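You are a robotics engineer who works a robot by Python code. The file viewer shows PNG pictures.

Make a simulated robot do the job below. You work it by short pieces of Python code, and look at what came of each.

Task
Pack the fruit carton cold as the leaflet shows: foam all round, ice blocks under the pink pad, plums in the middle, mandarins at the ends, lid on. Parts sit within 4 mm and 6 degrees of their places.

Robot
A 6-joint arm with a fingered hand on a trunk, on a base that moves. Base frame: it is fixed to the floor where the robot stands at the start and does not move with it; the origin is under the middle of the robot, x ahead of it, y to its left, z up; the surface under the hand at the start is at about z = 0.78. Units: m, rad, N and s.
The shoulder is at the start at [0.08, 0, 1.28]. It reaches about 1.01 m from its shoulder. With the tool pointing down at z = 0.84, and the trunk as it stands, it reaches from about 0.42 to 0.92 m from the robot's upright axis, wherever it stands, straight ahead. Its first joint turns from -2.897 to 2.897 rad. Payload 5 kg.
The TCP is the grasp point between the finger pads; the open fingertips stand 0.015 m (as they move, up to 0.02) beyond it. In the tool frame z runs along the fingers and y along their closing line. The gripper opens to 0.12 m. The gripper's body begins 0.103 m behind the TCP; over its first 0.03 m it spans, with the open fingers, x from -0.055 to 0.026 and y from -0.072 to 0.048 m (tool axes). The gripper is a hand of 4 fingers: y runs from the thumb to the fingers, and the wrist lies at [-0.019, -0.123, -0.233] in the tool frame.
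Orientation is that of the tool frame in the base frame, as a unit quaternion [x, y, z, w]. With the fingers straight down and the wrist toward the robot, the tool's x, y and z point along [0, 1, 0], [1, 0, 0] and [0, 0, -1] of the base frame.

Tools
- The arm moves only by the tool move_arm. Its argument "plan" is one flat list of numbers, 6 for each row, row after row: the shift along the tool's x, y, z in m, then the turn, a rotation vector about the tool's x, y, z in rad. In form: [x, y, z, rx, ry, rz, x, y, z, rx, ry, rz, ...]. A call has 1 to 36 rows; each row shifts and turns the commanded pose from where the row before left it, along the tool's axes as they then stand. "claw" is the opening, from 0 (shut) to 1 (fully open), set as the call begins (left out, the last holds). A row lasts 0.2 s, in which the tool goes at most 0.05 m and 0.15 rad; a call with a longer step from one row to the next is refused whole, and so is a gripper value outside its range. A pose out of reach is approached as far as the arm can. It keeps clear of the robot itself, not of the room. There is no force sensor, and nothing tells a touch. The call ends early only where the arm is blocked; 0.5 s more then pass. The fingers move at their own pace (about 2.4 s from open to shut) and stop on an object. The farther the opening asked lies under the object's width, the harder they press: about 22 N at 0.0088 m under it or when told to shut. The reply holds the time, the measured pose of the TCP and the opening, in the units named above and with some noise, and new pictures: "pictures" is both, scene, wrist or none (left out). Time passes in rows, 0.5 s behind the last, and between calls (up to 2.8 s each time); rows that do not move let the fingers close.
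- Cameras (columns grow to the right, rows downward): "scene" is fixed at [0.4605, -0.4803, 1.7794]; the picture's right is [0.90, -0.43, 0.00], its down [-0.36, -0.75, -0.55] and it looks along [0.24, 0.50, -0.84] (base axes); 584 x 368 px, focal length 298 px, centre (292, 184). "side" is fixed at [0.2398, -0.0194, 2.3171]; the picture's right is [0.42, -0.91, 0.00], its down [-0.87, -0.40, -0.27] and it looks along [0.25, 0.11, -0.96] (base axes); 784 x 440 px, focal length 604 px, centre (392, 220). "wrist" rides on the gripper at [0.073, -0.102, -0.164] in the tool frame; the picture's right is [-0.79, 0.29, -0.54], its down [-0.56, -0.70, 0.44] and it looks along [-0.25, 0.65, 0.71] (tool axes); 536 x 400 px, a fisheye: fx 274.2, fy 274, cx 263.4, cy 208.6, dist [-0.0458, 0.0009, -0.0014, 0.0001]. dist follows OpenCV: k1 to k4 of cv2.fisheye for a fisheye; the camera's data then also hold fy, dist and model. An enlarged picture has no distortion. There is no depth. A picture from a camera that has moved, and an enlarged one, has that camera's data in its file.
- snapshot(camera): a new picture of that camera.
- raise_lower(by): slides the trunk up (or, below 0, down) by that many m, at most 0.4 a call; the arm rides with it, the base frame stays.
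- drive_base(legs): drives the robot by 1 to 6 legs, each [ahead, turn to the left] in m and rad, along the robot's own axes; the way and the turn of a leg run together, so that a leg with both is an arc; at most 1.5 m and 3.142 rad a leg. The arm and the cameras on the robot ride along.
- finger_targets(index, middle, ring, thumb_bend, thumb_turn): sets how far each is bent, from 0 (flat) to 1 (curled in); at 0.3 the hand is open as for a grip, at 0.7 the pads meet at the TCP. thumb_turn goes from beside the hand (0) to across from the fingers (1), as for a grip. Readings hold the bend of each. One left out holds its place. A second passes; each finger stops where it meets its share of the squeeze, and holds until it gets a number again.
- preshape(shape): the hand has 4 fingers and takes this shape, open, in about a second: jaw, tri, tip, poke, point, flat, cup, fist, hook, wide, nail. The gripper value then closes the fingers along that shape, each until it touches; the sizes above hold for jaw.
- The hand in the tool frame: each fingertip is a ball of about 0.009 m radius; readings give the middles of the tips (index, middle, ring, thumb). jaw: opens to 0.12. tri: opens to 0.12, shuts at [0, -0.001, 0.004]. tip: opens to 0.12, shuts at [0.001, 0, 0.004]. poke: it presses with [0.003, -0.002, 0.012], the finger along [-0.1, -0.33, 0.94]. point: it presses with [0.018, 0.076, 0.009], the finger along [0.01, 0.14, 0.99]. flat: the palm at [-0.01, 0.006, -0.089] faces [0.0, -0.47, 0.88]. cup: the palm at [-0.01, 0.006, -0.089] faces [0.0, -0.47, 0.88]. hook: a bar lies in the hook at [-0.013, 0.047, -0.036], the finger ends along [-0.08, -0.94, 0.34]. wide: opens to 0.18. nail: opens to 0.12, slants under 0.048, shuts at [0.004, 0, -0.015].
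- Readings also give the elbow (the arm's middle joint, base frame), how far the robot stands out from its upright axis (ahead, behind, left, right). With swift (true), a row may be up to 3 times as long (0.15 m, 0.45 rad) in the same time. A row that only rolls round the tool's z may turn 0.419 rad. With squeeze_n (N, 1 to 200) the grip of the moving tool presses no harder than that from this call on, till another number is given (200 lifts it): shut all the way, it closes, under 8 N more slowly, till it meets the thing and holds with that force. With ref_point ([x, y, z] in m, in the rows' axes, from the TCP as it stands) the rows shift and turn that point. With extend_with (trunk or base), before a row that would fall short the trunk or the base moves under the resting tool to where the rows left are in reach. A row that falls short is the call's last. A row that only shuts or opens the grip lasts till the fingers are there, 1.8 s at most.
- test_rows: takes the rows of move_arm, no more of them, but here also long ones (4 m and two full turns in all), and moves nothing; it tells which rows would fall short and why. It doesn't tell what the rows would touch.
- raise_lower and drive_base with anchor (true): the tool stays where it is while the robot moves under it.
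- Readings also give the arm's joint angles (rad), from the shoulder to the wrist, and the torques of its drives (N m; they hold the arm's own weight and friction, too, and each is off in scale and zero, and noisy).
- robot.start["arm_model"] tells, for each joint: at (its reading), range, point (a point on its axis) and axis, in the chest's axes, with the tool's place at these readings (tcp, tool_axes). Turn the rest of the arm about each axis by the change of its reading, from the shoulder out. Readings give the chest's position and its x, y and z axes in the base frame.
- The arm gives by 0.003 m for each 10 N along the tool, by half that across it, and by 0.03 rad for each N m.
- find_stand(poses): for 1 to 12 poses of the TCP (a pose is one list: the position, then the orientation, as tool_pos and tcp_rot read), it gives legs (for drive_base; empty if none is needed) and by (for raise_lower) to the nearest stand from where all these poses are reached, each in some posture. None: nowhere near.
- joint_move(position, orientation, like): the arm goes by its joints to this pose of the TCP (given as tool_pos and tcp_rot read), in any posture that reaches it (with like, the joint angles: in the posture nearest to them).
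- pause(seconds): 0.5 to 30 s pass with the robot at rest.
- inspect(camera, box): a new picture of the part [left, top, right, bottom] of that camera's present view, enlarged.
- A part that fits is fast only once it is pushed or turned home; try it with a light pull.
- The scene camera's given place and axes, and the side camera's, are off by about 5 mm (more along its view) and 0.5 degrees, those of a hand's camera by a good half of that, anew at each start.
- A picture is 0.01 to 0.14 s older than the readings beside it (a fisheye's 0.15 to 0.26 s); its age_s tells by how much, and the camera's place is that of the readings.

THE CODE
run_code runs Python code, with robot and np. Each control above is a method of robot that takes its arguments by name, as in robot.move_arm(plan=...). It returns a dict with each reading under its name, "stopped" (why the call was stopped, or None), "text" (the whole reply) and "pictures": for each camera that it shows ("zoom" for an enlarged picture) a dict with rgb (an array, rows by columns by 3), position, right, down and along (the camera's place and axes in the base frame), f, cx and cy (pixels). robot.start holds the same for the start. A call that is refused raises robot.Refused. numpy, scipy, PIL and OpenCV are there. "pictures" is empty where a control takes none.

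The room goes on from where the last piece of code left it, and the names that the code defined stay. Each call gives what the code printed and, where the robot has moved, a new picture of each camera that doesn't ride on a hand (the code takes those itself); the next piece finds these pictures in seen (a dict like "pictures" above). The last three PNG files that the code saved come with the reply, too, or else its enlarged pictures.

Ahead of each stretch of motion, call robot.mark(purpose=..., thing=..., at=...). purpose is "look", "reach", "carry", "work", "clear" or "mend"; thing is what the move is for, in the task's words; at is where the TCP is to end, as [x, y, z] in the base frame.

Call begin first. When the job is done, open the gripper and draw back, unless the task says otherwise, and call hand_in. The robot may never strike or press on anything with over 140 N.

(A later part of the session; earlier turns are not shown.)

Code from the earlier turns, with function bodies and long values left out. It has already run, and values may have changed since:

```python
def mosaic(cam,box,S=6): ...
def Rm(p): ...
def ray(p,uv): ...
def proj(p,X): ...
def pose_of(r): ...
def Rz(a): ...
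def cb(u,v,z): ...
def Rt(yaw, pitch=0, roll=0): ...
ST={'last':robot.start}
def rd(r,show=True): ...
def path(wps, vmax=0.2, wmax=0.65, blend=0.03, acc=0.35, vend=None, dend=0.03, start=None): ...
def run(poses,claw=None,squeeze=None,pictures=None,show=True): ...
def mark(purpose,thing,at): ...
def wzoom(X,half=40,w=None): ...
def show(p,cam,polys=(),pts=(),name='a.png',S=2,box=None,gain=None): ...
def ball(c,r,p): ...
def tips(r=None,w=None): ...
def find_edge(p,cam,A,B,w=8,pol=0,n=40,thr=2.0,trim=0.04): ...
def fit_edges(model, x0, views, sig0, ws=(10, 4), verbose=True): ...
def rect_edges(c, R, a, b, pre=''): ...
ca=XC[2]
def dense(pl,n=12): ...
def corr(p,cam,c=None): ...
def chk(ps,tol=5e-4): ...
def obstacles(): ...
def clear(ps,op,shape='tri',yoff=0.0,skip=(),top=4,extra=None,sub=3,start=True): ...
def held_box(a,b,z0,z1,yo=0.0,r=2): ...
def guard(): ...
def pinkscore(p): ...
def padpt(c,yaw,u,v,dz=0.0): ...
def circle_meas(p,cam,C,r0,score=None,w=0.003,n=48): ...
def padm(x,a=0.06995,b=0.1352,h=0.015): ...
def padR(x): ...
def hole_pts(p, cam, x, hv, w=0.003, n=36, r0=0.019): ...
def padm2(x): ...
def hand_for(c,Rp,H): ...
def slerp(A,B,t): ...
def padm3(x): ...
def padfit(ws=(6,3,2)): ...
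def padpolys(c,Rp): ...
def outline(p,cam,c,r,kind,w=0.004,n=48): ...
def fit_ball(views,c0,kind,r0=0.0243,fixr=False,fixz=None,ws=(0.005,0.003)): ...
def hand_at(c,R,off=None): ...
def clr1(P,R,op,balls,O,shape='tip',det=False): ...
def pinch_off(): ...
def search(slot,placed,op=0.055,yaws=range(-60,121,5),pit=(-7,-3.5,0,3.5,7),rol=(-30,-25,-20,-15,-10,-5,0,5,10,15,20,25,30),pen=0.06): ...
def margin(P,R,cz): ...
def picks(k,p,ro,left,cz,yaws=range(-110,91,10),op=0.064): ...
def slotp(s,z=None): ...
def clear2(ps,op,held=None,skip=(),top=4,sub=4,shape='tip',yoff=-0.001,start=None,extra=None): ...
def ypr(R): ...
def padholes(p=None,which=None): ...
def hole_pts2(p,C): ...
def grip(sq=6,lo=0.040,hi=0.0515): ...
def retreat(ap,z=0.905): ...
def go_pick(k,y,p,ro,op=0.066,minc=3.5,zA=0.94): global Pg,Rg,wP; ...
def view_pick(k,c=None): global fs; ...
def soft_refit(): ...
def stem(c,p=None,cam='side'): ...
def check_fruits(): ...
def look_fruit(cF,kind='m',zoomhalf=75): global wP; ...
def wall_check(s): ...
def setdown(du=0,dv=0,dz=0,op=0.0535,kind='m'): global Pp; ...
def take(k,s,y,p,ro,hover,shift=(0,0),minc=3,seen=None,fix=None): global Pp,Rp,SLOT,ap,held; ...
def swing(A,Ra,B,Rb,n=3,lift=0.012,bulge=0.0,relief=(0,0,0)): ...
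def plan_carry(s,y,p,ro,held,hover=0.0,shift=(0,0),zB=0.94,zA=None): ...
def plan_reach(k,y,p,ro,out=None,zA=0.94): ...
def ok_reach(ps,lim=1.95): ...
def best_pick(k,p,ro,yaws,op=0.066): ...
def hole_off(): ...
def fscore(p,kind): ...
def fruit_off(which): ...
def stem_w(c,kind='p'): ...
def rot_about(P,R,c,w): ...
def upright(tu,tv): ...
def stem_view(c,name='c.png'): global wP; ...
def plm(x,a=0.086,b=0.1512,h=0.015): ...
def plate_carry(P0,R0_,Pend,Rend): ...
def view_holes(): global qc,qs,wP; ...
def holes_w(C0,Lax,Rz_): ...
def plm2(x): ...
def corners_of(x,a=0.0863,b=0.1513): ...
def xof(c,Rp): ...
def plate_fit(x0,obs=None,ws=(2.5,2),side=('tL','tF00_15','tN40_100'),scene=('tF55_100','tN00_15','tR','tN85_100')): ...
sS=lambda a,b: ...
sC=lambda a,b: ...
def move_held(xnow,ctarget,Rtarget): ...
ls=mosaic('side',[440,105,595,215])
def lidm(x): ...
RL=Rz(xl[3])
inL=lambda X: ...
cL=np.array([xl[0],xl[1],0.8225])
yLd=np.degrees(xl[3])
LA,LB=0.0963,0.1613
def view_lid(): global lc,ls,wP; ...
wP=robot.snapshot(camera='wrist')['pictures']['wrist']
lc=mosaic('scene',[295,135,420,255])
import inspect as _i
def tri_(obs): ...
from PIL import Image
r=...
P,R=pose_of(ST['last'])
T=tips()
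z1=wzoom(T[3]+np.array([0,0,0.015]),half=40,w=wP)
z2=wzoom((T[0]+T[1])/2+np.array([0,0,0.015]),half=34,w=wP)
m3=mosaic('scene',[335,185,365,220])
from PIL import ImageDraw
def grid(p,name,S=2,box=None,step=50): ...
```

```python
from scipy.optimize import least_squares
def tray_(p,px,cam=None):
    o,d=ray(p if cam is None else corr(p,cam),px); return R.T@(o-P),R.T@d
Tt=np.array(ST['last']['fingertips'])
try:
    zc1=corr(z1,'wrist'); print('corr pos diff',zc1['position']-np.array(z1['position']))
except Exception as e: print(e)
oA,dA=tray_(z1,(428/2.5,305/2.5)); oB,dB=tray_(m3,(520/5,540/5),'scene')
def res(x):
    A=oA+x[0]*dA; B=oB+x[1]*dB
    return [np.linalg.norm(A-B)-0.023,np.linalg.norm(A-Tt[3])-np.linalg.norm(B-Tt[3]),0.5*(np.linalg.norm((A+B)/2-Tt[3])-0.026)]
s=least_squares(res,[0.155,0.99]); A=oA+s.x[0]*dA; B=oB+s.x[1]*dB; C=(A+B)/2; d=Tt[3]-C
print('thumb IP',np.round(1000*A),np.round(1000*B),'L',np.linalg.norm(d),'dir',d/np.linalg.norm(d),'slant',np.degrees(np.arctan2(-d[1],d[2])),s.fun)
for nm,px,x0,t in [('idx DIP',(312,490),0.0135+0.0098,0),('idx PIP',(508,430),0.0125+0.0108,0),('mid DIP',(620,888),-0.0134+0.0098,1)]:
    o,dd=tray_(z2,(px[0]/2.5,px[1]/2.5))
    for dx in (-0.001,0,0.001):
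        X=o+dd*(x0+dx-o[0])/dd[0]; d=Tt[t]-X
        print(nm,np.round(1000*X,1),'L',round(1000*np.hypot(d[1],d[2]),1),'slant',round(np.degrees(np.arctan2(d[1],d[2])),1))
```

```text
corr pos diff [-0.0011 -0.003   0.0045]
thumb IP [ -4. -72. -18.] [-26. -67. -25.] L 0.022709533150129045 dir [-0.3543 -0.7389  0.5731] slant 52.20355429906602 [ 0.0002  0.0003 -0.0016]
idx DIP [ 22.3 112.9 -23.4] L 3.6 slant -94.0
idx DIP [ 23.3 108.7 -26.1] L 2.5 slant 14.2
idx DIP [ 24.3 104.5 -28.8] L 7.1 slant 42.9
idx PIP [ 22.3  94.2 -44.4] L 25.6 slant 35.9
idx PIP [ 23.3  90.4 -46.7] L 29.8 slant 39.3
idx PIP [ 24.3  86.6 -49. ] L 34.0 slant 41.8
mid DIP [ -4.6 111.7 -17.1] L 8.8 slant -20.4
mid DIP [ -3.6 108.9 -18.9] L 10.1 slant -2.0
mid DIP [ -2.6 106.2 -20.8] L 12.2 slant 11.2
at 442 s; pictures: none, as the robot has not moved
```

```python
def zcorr(z,w):
    c=corr(w,'wrist'); Rn=Rm(w); Rc=Rm(c); Rz_=Rm(z)
    Rn2=Rz_@Rn.T@Rc
    q=dict(z); q['position']=c['position']; q['right'],q['down'],q['along']=Rn2
    return q
zc1=zcorr(z1,wP); zc2=zcorr(z2,wP)
print([np.round(2.5*np.array(proj(zc1,T[3]))),np.round(2.5*np.array(proj(zc2,T[0]))),np.round(2.5*np.array(proj(zc2,T[1])))])
oA,dA=tray_(zc1,(428/2.5,305/2.5))
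s=least_squares(res,[0.155,0.99]); A=oA+s.x[0]*dA; B=oB+s.x[1]*dB; C=(A+B)/2; d=Tt[3]-C
print('thumb IP',np.round(1000*A),np.round(1000*B),'L',np.linalg.norm(d),'dir',d/np.linalg.norm(d),'slant',np.degrees(np.arctan2(-d[1],d[2])),s.fun)
for nm,px,x0,t in [('idx DIP',(312,490),0.0135+0.0098,0),('idx PIP',(508,430),0.0125+0.0108,0),('mid DIP',(620,888),-0.0134+0.0098,1)]:
    o,dd=tray_(zc2,(px[0]/2.5,px[1]/2.5))
    for dx in (-0.001,0,0.001,0.002,0.003):
        X=o+dd*(x0+dx-o[0])/dd[0]; d=Tt[t]-X
        print(nm,np.round(1000*X,1),'L',round(1000*np.hypot(d[1],d[2]),1),'slant',round(np.degrees(np.arctan2(d[1],d[2])),1))
```

```text
[array([464., 802.]), array([343., 627.]), array([ 546., 1095.])]
thumb IP [ -5. -74. -27.] [-28. -70. -31.] L 0.02529681283871022 dir [-0.2641 -0.5445  0.7961] slant 34.371038987976554 [ 0.0001  0.     -0.0004]
idx DIP [ 22.3 100.2 -34.7] L 14.3 slant 39.3
idx DIP [ 23.3  96.  -37.4] L 19.1 slant 43.9
idx DIP [ 24.3  91.9 -40.1] L 24.0 slant 46.6
idx DIP [ 25.3  87.7 -42.8] L 28.9 slant 48.4
idx DIP [ 26.3  83.5 -45.5] L 33.8 slant 49.6
idx PIP [ 22.3  82.7 -54.6] L 40.9 slant 40.6
idx PIP [ 23.3  78.9 -56.9] L 45.1 slant 42.4
idx PIP [ 24.3  75.1 -59.2] L 49.4 slant 43.9
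idx PIP [ 25.3  71.2 -61.5] L 53.7 slant 45.1
idx PIP [ 26.3  67.4 -63.8] L 58.1 slant 46.2
mid DIP [ -4.6 102.7 -26.3] L 18.5 slant 18.5
mid DIP [ -3.6 100.  -28.2] L 21.2 slant 23.9
mid DIP [ -2.6  97.3 -30.1] L 24.1 slant 28.1
mid DIP [ -1.6  94.5 -31.9] L 27.1 slant 31.3
mid DIP [ -0.6  91.8 -33.8] L 30.1 slant 33.9
at 442 s; pictures: none, as the robot has not moved
```

```python
mark('reach','lid',cL)
r=rd(robot.finger_targets(middle=0.0,thumb_bend=0.0,thumb_turn=0.92))
print(r['bend'],np.round(1000*np.array(r['fingertips']),1).tolist())
Rg=Rt(16.65)
Pt=cL+0.015*Rg[:,0]-0.014*Rg[:,1]+np.array([0,0,0.018])
ps=path([(Pt,Rg)],vmax=0.04); print(len(ps))
r=run(ps)
print(r['bend'],np.round(1000*np.array(r['fingertips']),1).tolist())
view_lid()
```

```text
t=443.7 stopped None pos [ 0.9149 -0.066   0.8698] yaw 16.67 z [ 0.0012  0.0016 -1.    ] w 0.1872
[0.04, 0.02, 0.03, 0.08, 0.96] [[13.8, 109.3, -23.6], [-13.8, 123.2, -20.7], [-41.0, 112.8, -26.1], [5.5, -91.5, -6.6]]
5
t=445.2 stopped None pos [ 0.9001 -0.0622  0.8399] yaw 16.67 z [ 0.0012  0.0016 -1.    ] w 0.1903
   off cmd mm [ 0.4  0.  -0.6] deg [ 0.09 -0.07  0.02]
[0.04, 0.0, 0.03, 0.05, 0.89] [[13.8, 109.3, -23.6], [-14.1, 129.0, -26.2], [-41.0, 112.8, -26.1], [17.3, -94.8, -10.0]]
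tips in lid frame [[95.7, 28.7, 41.2], [115.4, 0.8, 43.8], [99.2, -26.1, 43.6], [-108.4, 32.1, 27.3]]
at 445 s; pictures: scene, side, a.png, b.png, c.png
```

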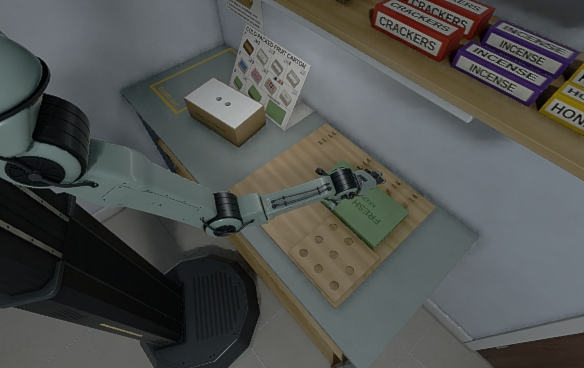

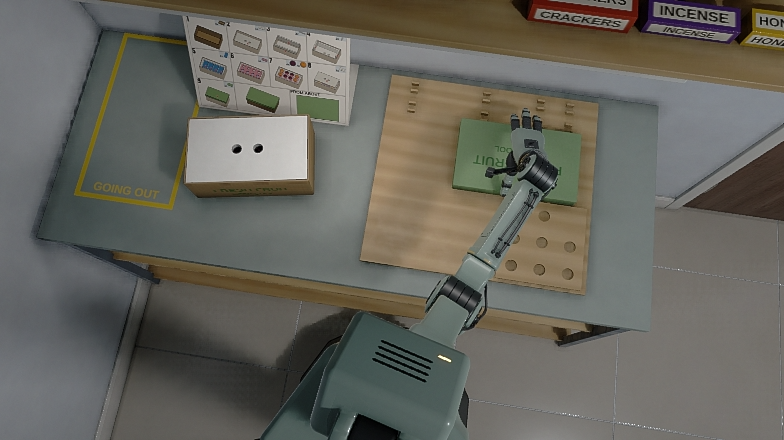

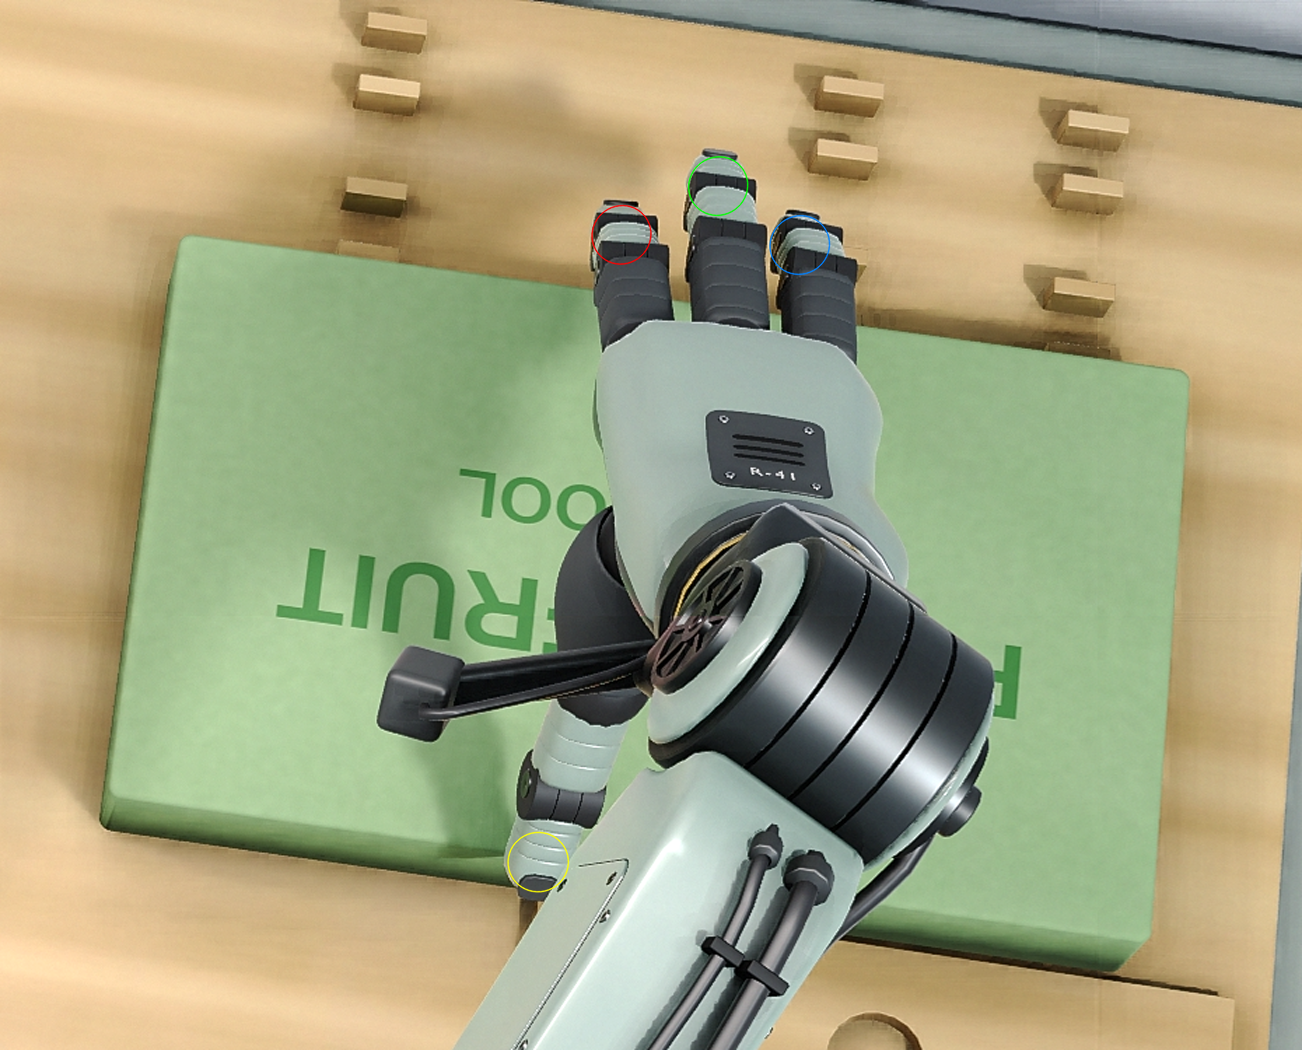

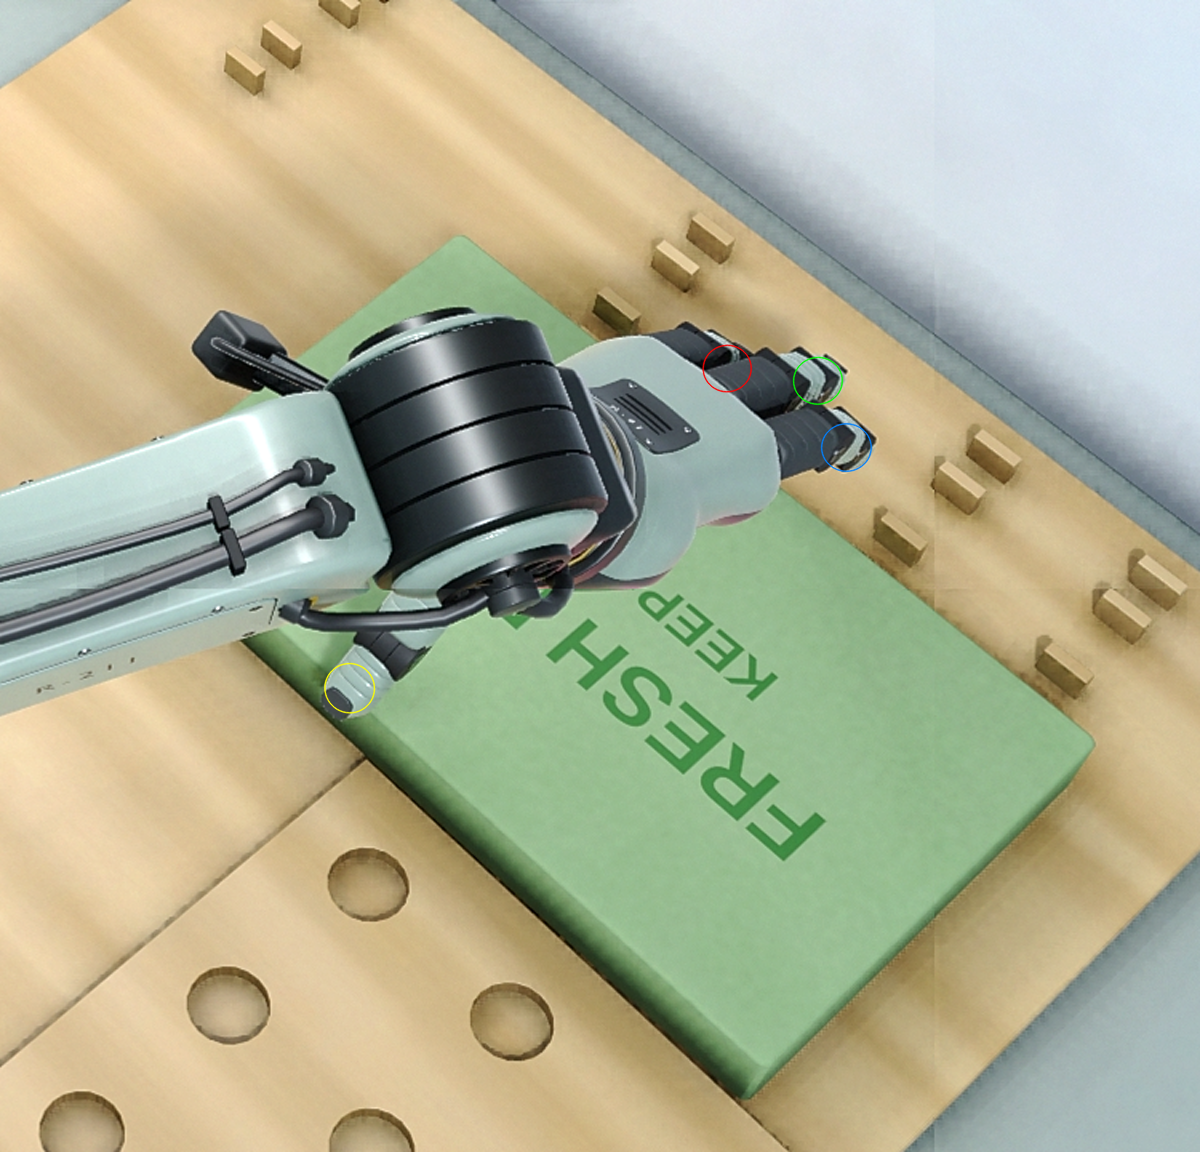

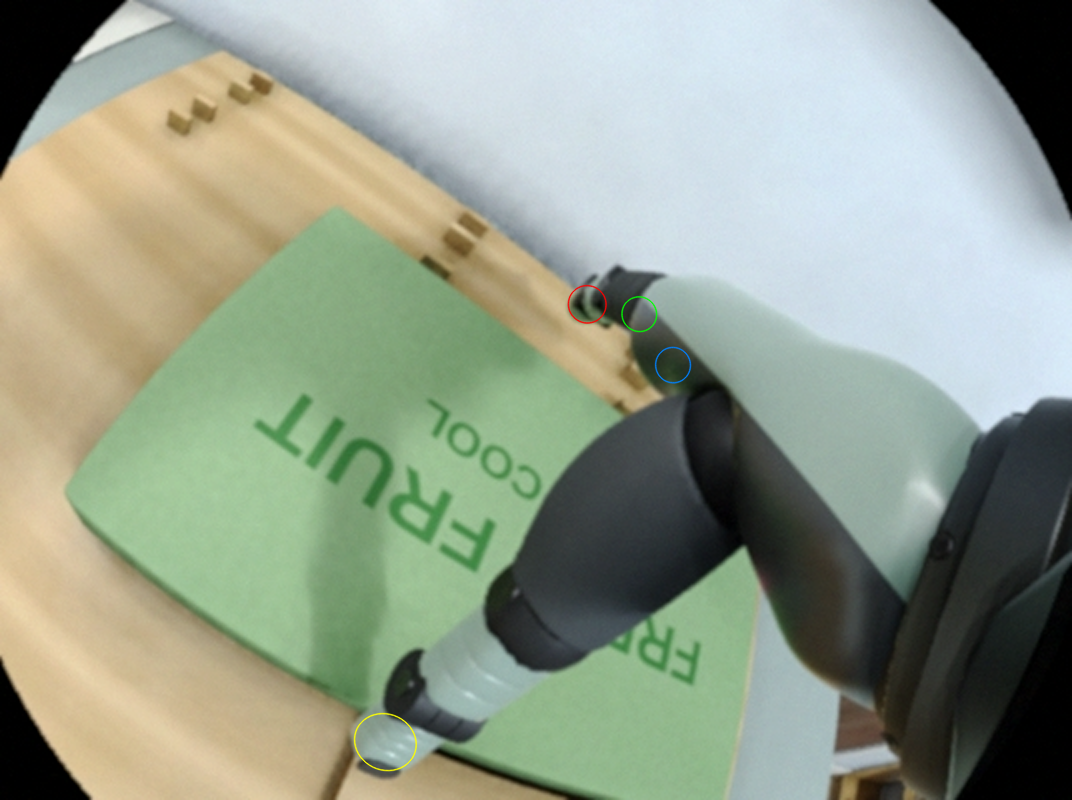

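```python
P,R=pose_of(ST['last']); T=tips(); Tt=np.array(ST['last']['fingertips'])
z1=wzoom(T[3]+np.array([0,0,0.012]),half=40,w=wP); zc1=zcorr(z1,wP)
m4=mosaic('side',[495,170,525,205])
grid(z1,'a.png',2); grid(m4,'b.png',5,(0,0,180,210))
m5=mosaic('side',[505,102,550,135]); grid(m5,'c.png',4,(0,0,270,198))
print(np.round(2*np.array(proj(zc1,T[3]))), np.round(5*np.array(proj(corr(m4,'side'),T[3]))), [np.round(4*np.array(proj(corr(m5,'side'),t))) for t in T[:3]])
```

```text
[516. 520.] [272. 679.] [array([216., 383.]), array([492., 244.]), array([725., 412.])]
at 445 s; pictures: a.png, b.png, c.png
```

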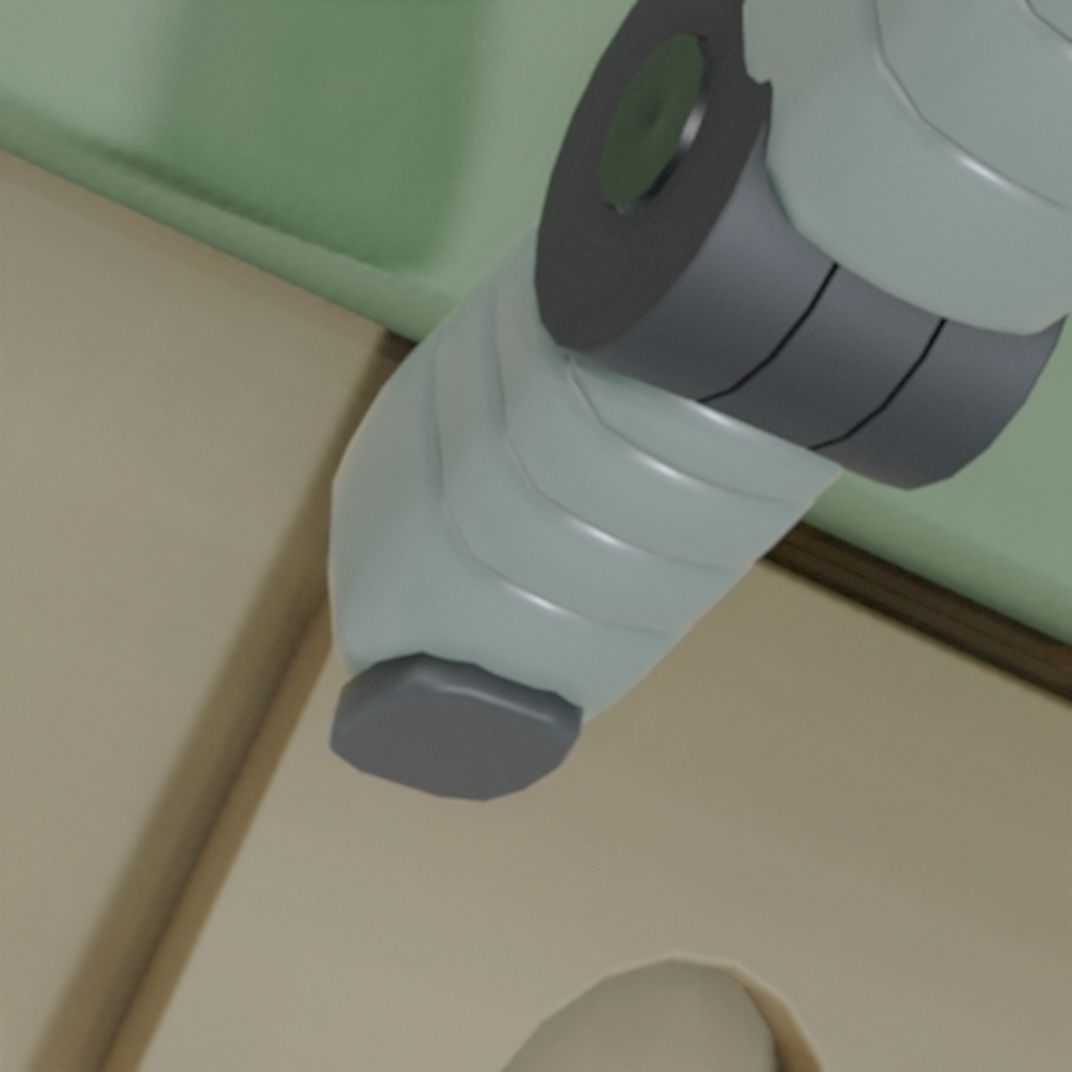

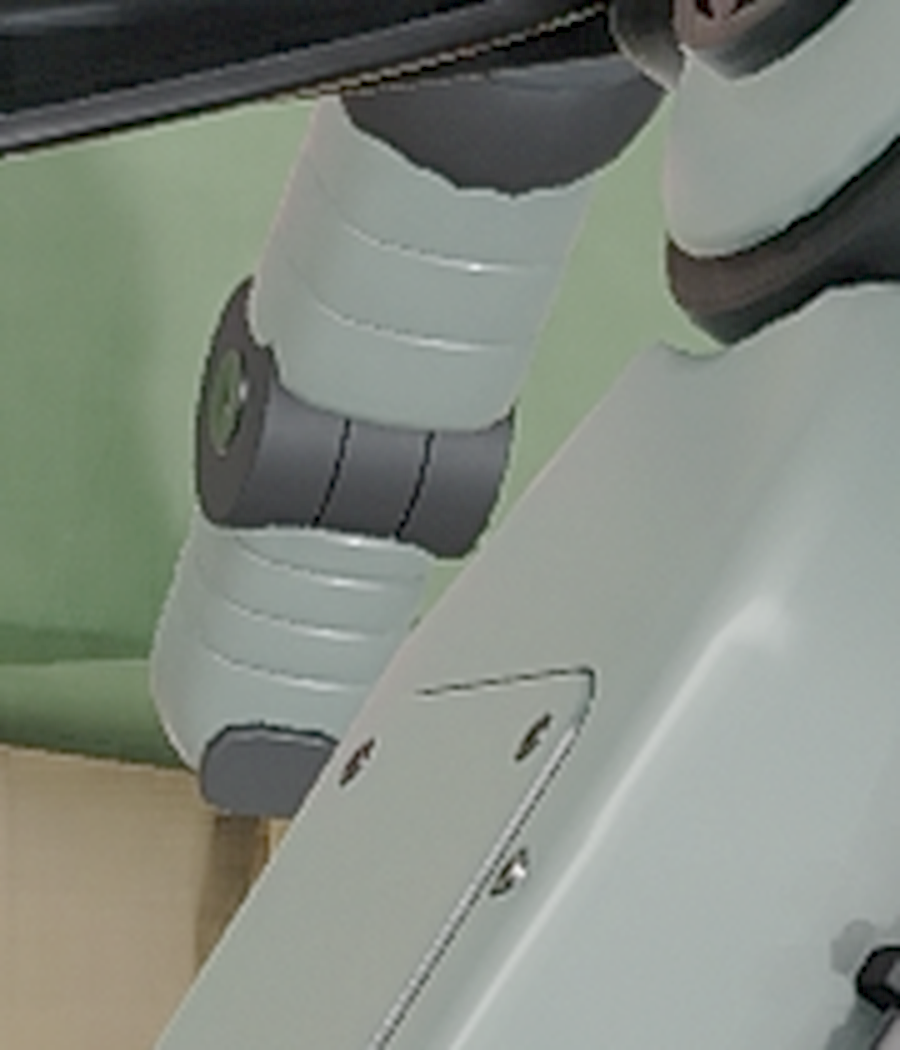

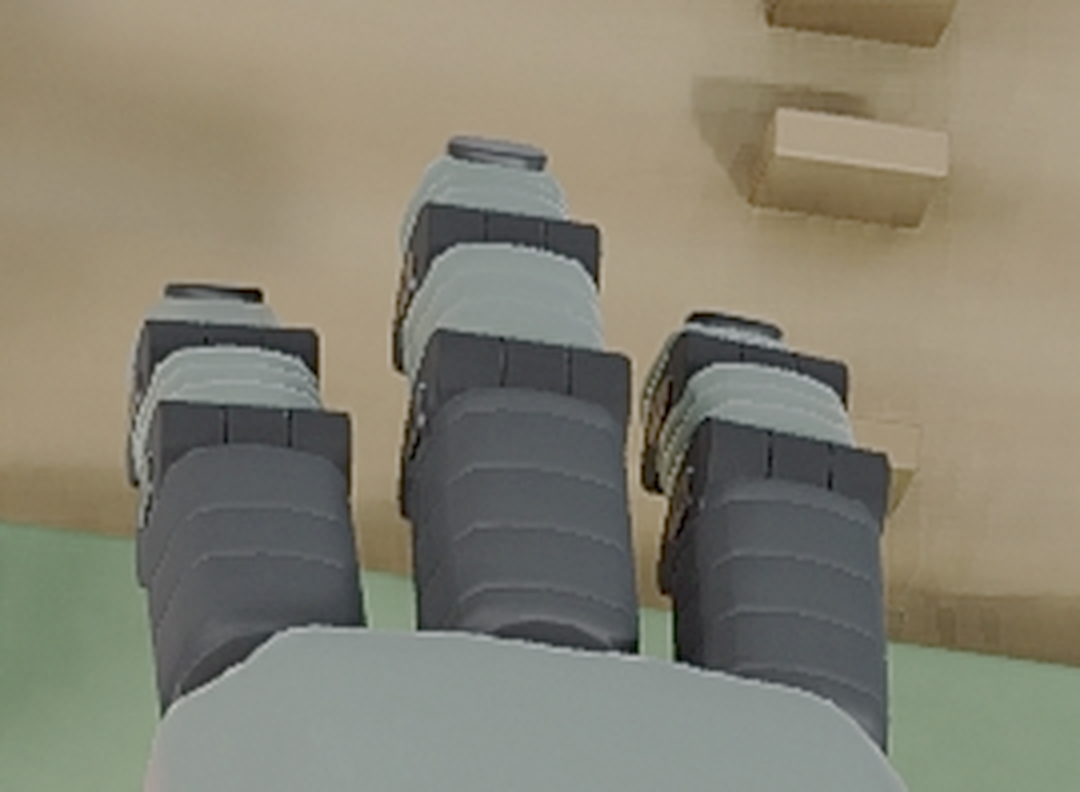

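```python
X=tri_([(corr(m4,'side'),(227/5,400/5)),(zc1,(651/2,122/2))]); A=R.T@(X-P); print('IP left',np.round(1000*A,1),'dist to tip',np.linalg.norm(A-Tt[3]))
oA,dA=tray_(zc1,(651/2,122/2))
for L_ in (0.0272,0.0278,0.0285):
    ts=np.linspace(0.12,0.17,500); dd=np.linalg.norm(oA+ts[:,None]*dA-Tt[3],axis=1); k=np.argmin(np.abs(dd[:np.argmin(dd)]-L_)); A2=oA+ts[k]*dA
    print(L_,np.round(1000*A2,1),'slant',np.degrees(np.arctan2(A2[1]-Tt[3][1],Tt[3][2]-A2[2])))
```

```text
IP left [ 26.9 -79.1 -33.2] dist to tip 0.029612045083934356
0.0272 [ 25.9 -78.6 -30.1] slant 38.7967930795377
0.0278 [ 26.2 -78.8 -30.9] slant 37.389798235853156
0.0285 [ 26.5 -79.  -31.9] slant 35.89722338685719
at 445 s; pictures: none, as the robot has not moved
```

```python
x0=np.array([cL[0],cL[1],cL[2],np.radians(yLd) if abs(yLd)>3 else yLd,LA,LB,0.7876])
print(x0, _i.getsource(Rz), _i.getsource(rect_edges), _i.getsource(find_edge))
E=lidm(x0)
show(wP,'wrist',[dense(np.array(E[k])) if False else np.linspace(E[k][0],E[k][1],40) for k in ('tF','tL','tN','tR','bN')],name='c.png',S=2.6)
```

```text
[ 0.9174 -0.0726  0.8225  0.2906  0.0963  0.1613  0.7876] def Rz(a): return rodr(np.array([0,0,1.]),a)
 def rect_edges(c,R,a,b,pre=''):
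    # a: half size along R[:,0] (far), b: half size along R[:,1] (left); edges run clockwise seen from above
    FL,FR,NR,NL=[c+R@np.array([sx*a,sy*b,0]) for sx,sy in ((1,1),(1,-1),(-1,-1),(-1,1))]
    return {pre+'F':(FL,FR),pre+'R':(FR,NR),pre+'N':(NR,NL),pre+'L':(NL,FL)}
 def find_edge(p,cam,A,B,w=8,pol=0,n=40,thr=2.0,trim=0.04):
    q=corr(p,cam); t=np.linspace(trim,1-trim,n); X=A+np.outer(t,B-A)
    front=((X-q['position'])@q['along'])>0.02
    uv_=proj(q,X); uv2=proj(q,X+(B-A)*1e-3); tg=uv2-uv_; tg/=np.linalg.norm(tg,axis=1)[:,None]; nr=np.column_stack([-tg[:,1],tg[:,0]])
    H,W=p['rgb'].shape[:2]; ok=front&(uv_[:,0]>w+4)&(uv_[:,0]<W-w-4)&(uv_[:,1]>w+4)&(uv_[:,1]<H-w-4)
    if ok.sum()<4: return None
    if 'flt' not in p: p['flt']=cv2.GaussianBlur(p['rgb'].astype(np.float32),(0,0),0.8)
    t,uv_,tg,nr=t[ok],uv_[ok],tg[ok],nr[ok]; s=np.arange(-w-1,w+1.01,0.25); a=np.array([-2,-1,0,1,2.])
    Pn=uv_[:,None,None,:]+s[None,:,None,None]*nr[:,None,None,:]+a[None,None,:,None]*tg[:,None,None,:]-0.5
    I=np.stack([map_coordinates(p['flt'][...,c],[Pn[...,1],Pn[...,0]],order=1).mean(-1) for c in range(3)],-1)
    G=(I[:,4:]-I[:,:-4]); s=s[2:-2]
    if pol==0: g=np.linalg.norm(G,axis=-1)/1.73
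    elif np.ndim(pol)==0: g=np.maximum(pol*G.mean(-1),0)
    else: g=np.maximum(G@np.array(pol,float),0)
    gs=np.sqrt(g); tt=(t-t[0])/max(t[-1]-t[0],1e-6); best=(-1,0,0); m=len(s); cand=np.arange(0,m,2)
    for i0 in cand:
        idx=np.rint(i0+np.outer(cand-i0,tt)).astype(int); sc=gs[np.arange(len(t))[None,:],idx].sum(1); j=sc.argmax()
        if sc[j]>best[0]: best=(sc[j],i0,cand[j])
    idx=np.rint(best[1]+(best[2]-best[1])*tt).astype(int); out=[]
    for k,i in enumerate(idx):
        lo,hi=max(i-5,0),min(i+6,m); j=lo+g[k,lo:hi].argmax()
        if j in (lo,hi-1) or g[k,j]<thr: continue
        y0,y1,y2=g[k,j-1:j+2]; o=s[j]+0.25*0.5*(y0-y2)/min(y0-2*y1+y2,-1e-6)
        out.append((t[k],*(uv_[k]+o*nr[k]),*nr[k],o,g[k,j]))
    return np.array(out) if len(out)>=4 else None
at 445 s; pictures: c.png
```

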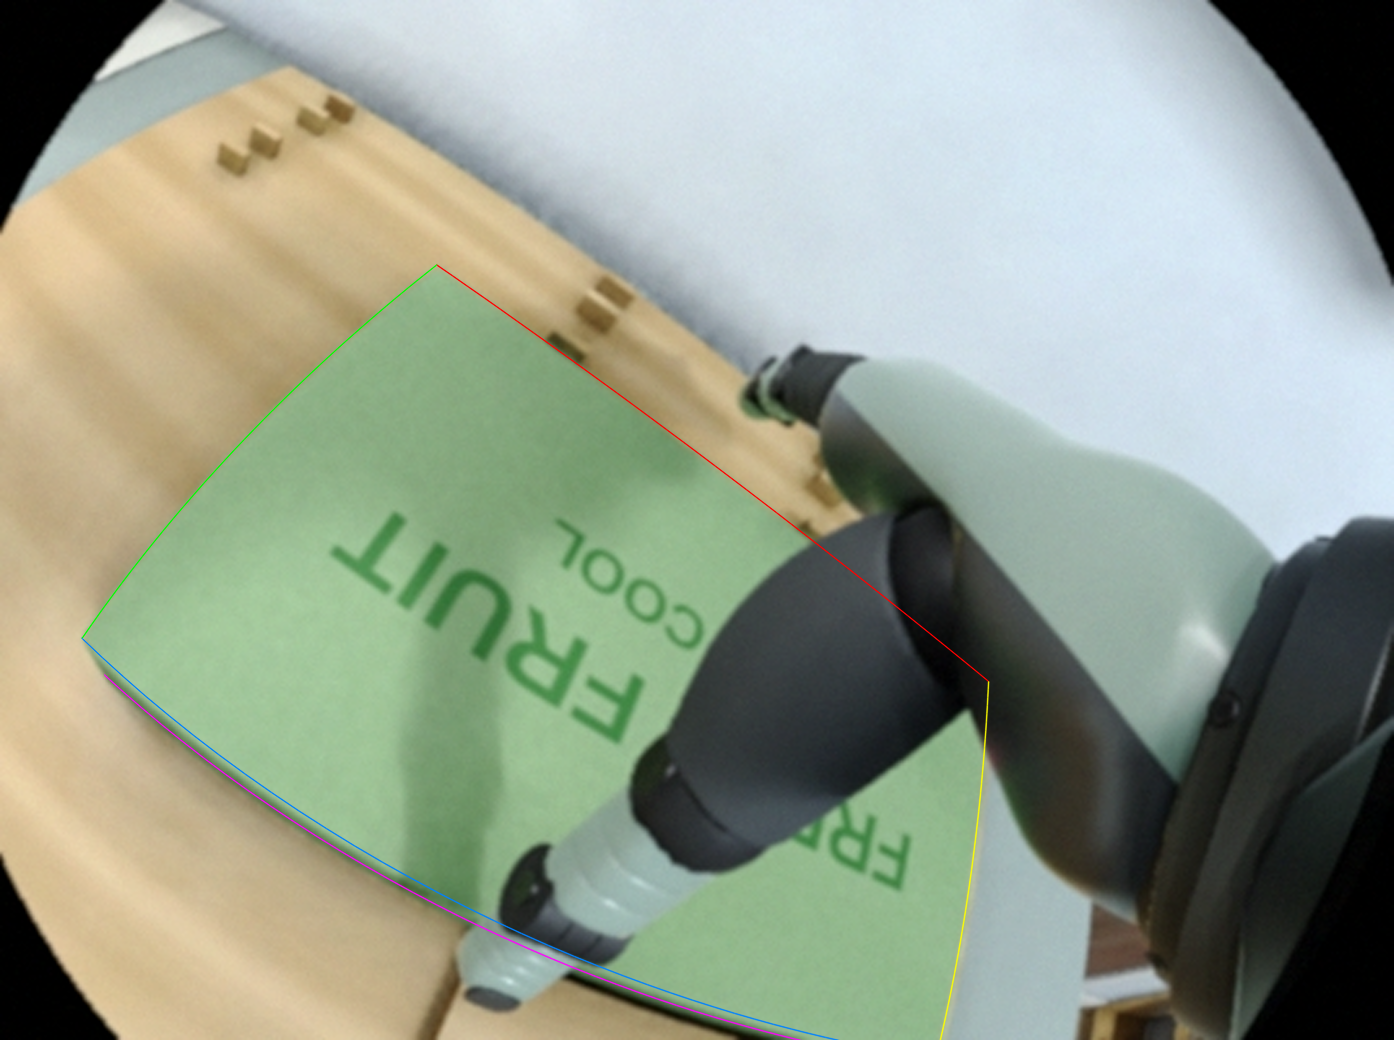

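```python
uL=np.array([-30,190.2,-3.5]); uL/=np.linalg.norm(uL); zL=np.array([0,0,-1.]); zL-=uL*(zL@uL); zL/=np.linalg.norm(zL); AL=np.column_stack([uL,np.cross(zL,uL),zL])
cLt=np.array([1.0,11.3,-8.0])/1000
Rg=RL@AL.T; Pg=cL-Rg@cLt
print(Pg, ypr(Rg) if 'ypr' in globals() else '')
ps=path([(Pg+np.array([0,0,0.009]),Rg),(Pg,Rg)],vmax=0.05,wmax=0.3,blend=0.004,vend=0.02,dend=0.01)
Tt=np.array(ST['last']['fingertips'])
for P_,R_ in ps: print([list(map(float,inL(t))) for t in Tt@R_.T+P_])
# reach at the carton
cT=cb(0,0,0.94); RT=Rz(ca)@AL.T; PT=cT-RT@cLt
print(ca, margin(Pg,Rg,1.422), margin(PT,RT,1.422), margin(PT-np.array([0,0,0.05]),RT,1.422))
chk(ps)
```

```text
[ 0.9075 -0.0784  0.8147] [25.6146  1.0286  0.1623]
[[95.5, 28.6, 37.1], [116.2, 1.5, 39.6], [101.1, -26.0, 39.6], [-108.7, 24.5, 24.4]]
[[95.5, 28.3, 30.6], [117.7, 2.4, 33.0], [104.0, -25.9, 33.0], [-108.2, 13.2, 19.2]]
[[95.2, 28.0, 24.5], [118.7, 3.2, 26.7], [106.5, -25.7, 26.8], [-107.5, 2.6, 14.2]]
[[95.1, 27.9, 20.9], [118.9, 3.4, 23.0], [107.1, -25.7, 23.2], [-107.3, -0.2, 10.9]]
[[95.1, 27.9, 17.2], [118.9, 3.4, 19.4], [107.1, -25.7, 19.5], [-107.3, -0.4, 7.3]]
[[95.1, 27.9, 13.9], [118.9, 3.4, 16.0], [107.1, -25.7, 16.2], [-107.3, -0.4, 4.0]]
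0.46896034421417543 (-1.09, 1.06, -0.75) (-1.33, 1.37, 0.42) (-1.2, 1.26, 0.46)
rows 6 err 0.0000 j6 1.12 elbow bend 1.05 elbow z 1.07
at 445 s; pictures: none, as the robot has not moved
```

```python
mark('reach','lid',Pg)
r=run(ps)
print(r['bend'],np.round(1000*np.array(r['fingertips']),1).tolist(), r['joint_torques'] if 'joint_torques' in r else [k for k in r])
view_lid()
T=tips(); z1=wzoom(T[3]+np.array([0,0,0.005]),half=40,w=wP); zc1=zcorr(z1,wP)
```

```text
t=446.9 stopped None pos [ 0.9085 -0.0768  0.8141] yaw 25.58 z [-0.0193 -0.0044 -0.9998] w 0.1897
   off cmd mm [ 1.   1.6 -0.6] deg [ 0.05  0.11 -0.04]
[0.04, 0.0, 0.03, 0.03, 0.87] [[13.8, 109.3, -23.6], [-14.4, 126.8, -23.9], [-41.0, 112.8, -26.1], [19.0, -94.8, -9.0]] ['stopped', 'text', 'clock', 'tool_pos', 'tcp_rot', 'gripper_width', 'shape', 'bend', 'fingertips', 'joint angles', 'joint torques', 'elbow', "joints allow a turn about the tool's z of", 'trunk travel left (down, up)', 'robot x, y, heading', 'stands out', 'chest position', 'chest axes', 'pictures']
tips in lid frame [[96.6, 29.1, 13.1], [118.2, 3.9, 13.0], [108.6, -24.5, 15.3], [-106.1, 2.6, 2.5]]
at 447 s; pictures: scene, side, a.png, b.png, c.png
```

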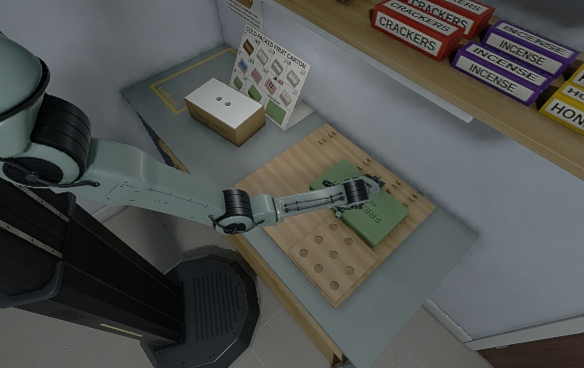

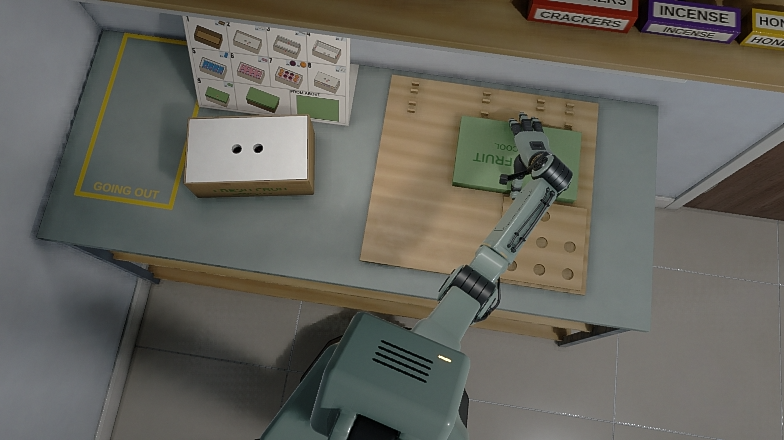

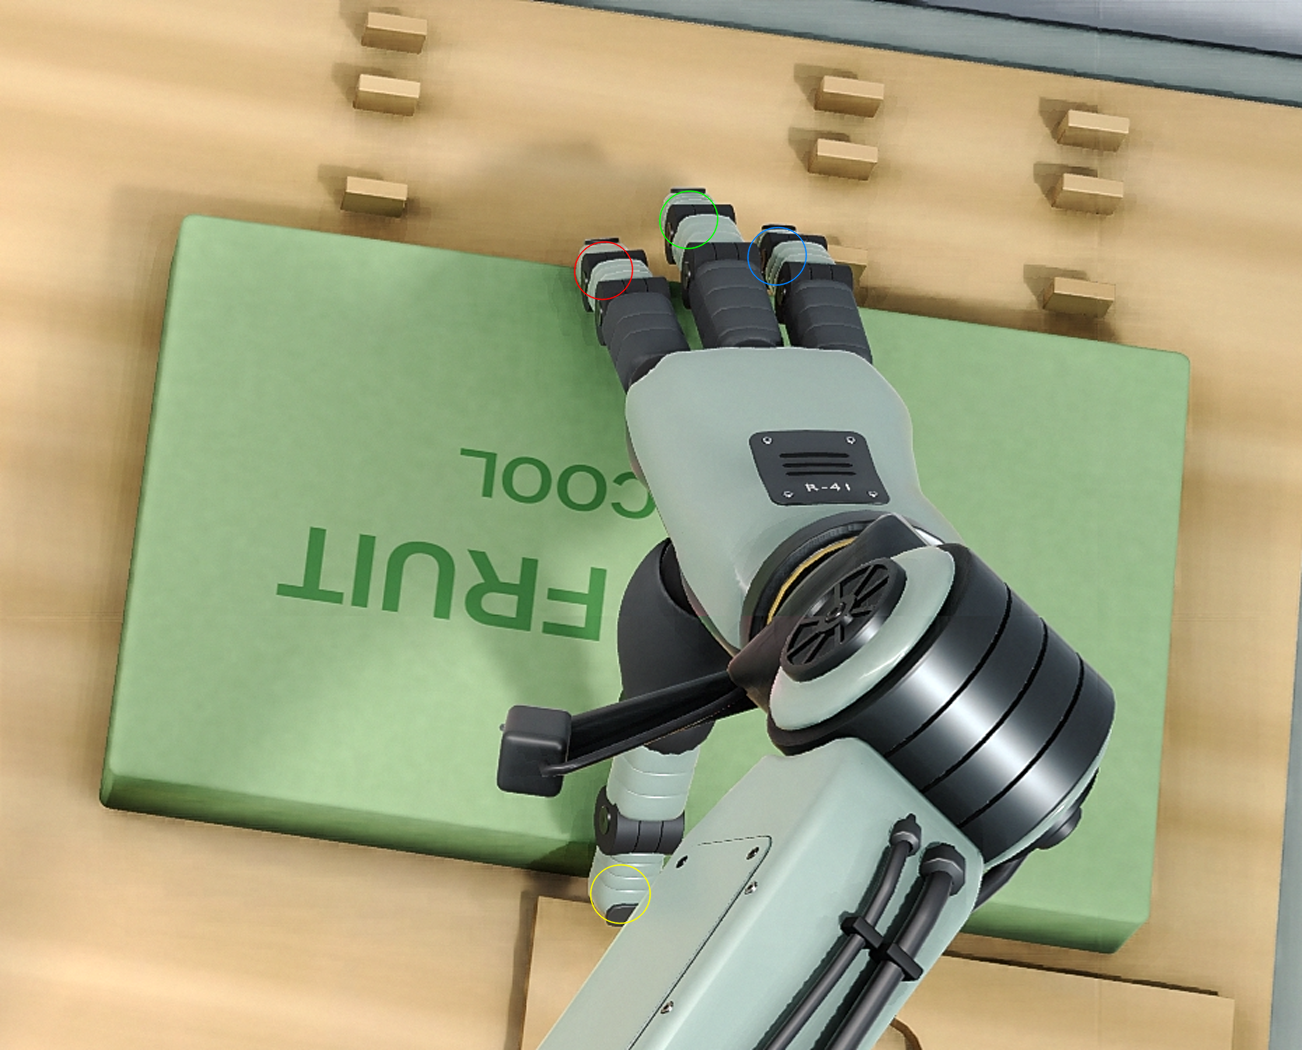

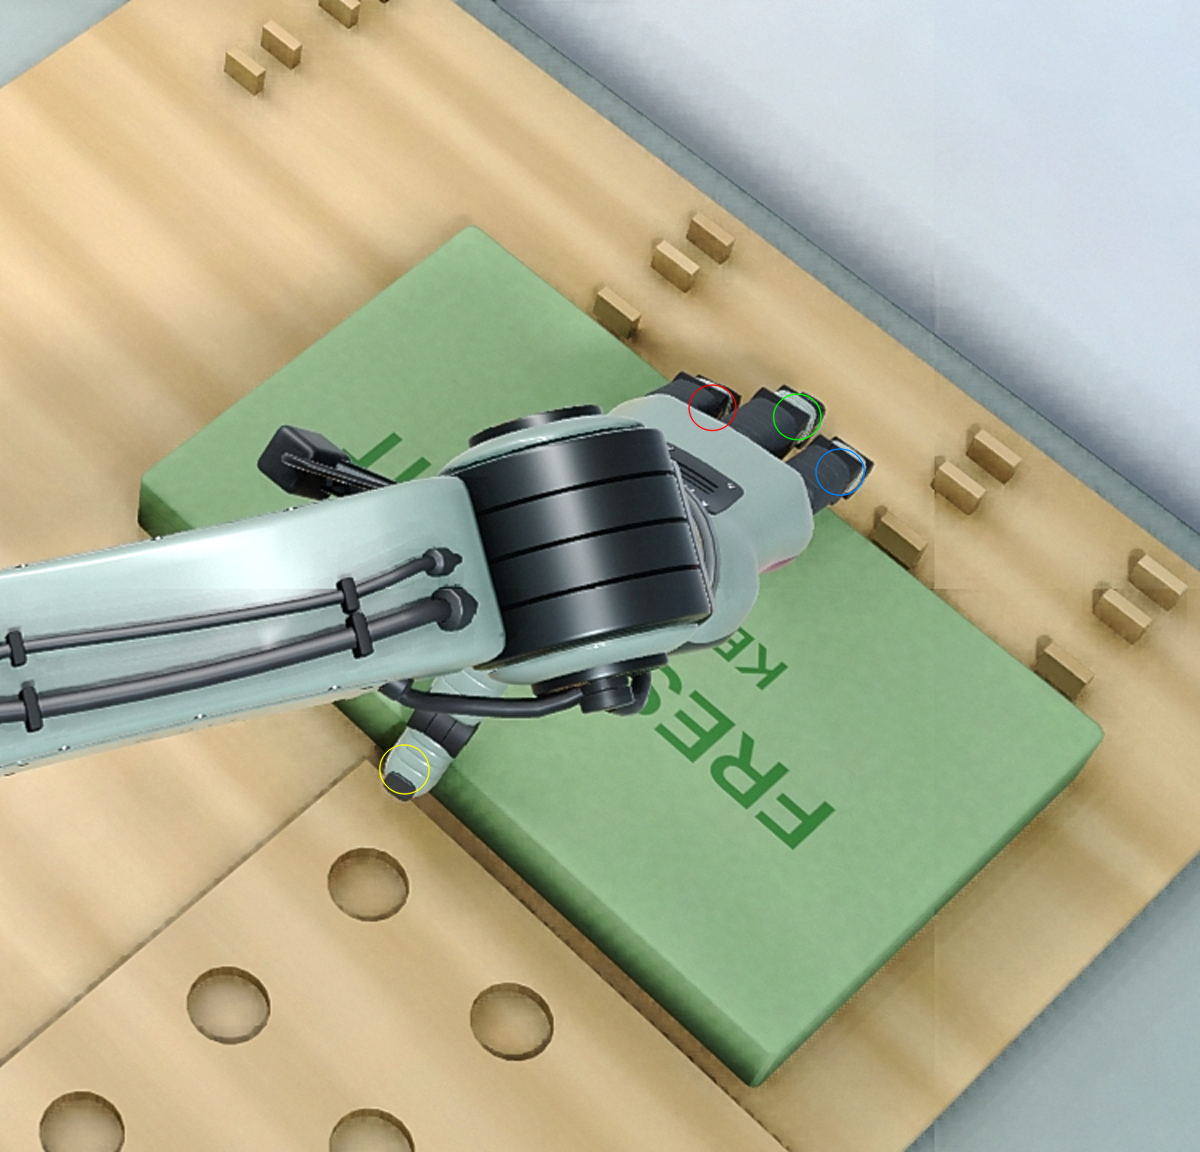

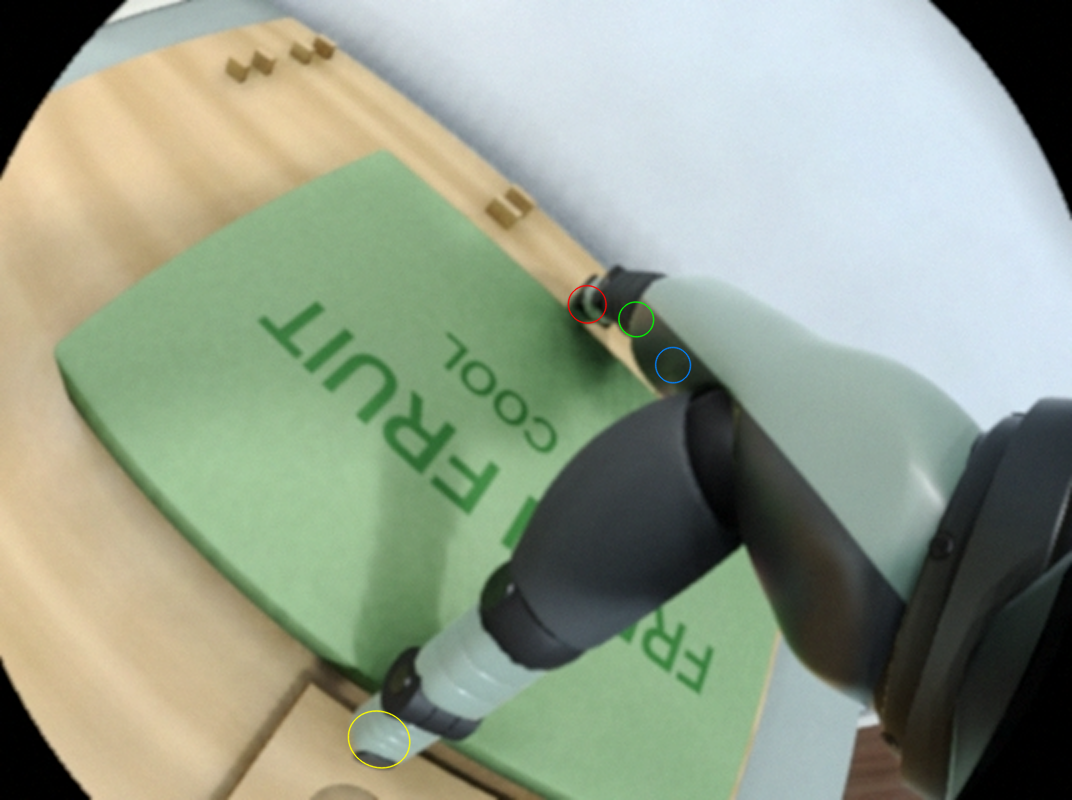

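```python
def lidfit(x0,ws=(14,5,3),views=None):
    sig=[0.01,0.01,0.0005,0.03,1e-5,1e-5,0.0005]
    x,sd=fit_edges(lidm,x0,views or [(ls,'side',{'tF':0,'tL':0,'tR':0,'bNl':0},1.0),(lc,'scene',{'tF':0,'tL':0,'tR':0},1.5)],sig,ws=ws)
    return x,sd
x1=x0.copy(); x1[:2]+=0.006*RL[:2,0]
x1,sd=lidfit(x1,ws=(8,4)); print(x1,inL(x1[:3]),np.degrees(x1[3]),sd)
E=lidm(x1)
show(wP,'wrist',[np.linspace(E[k][0],E[k][1],40) for k in ('tF','tL','tN','tR','bN')],name='c.png',S=2.4)
im=grid(z1,'a.png',2); d=ImageDraw.Draw(im)
for k in ('tN','bN'):
    pp=2*proj(zc1,np.linspace(E[k][0],E[k][1],60)[20:40]); d.line([tuple(p) for p in pp],fill=(255,0,0))
pp=2*proj(zc1,ball(T[3],0.009,zc1)); d.line([tuple(p) for p in pp],fill=(255,255,0)); im.save('a.png')
m6=mosaic('scene',[328,200,350,224]); grid(m6,'b.png',7,(0,0,132,144))
```

```text
si:tF(n31 0.0/0.3) si:tL(n40 2.1/0.5) si:tR(n40 0.9/0.2) si:bNl(n40 0.1/0.1) sc:tF(n31 0.1/0.5) sc:tL(n40 -0.0/0.2) sc:tR(n34 2.5/0.2)
[ 0.9234 -0.0695  0.823   0.2862  0.0963  0.1613  0.7875] [6.7 1.2 0.5] 16.399737511518946 [0.0002 0.0001 0.0004 0.0014 0.     0.     0.0005]
at 447 s; pictures: c.png, a.png, b.png
```

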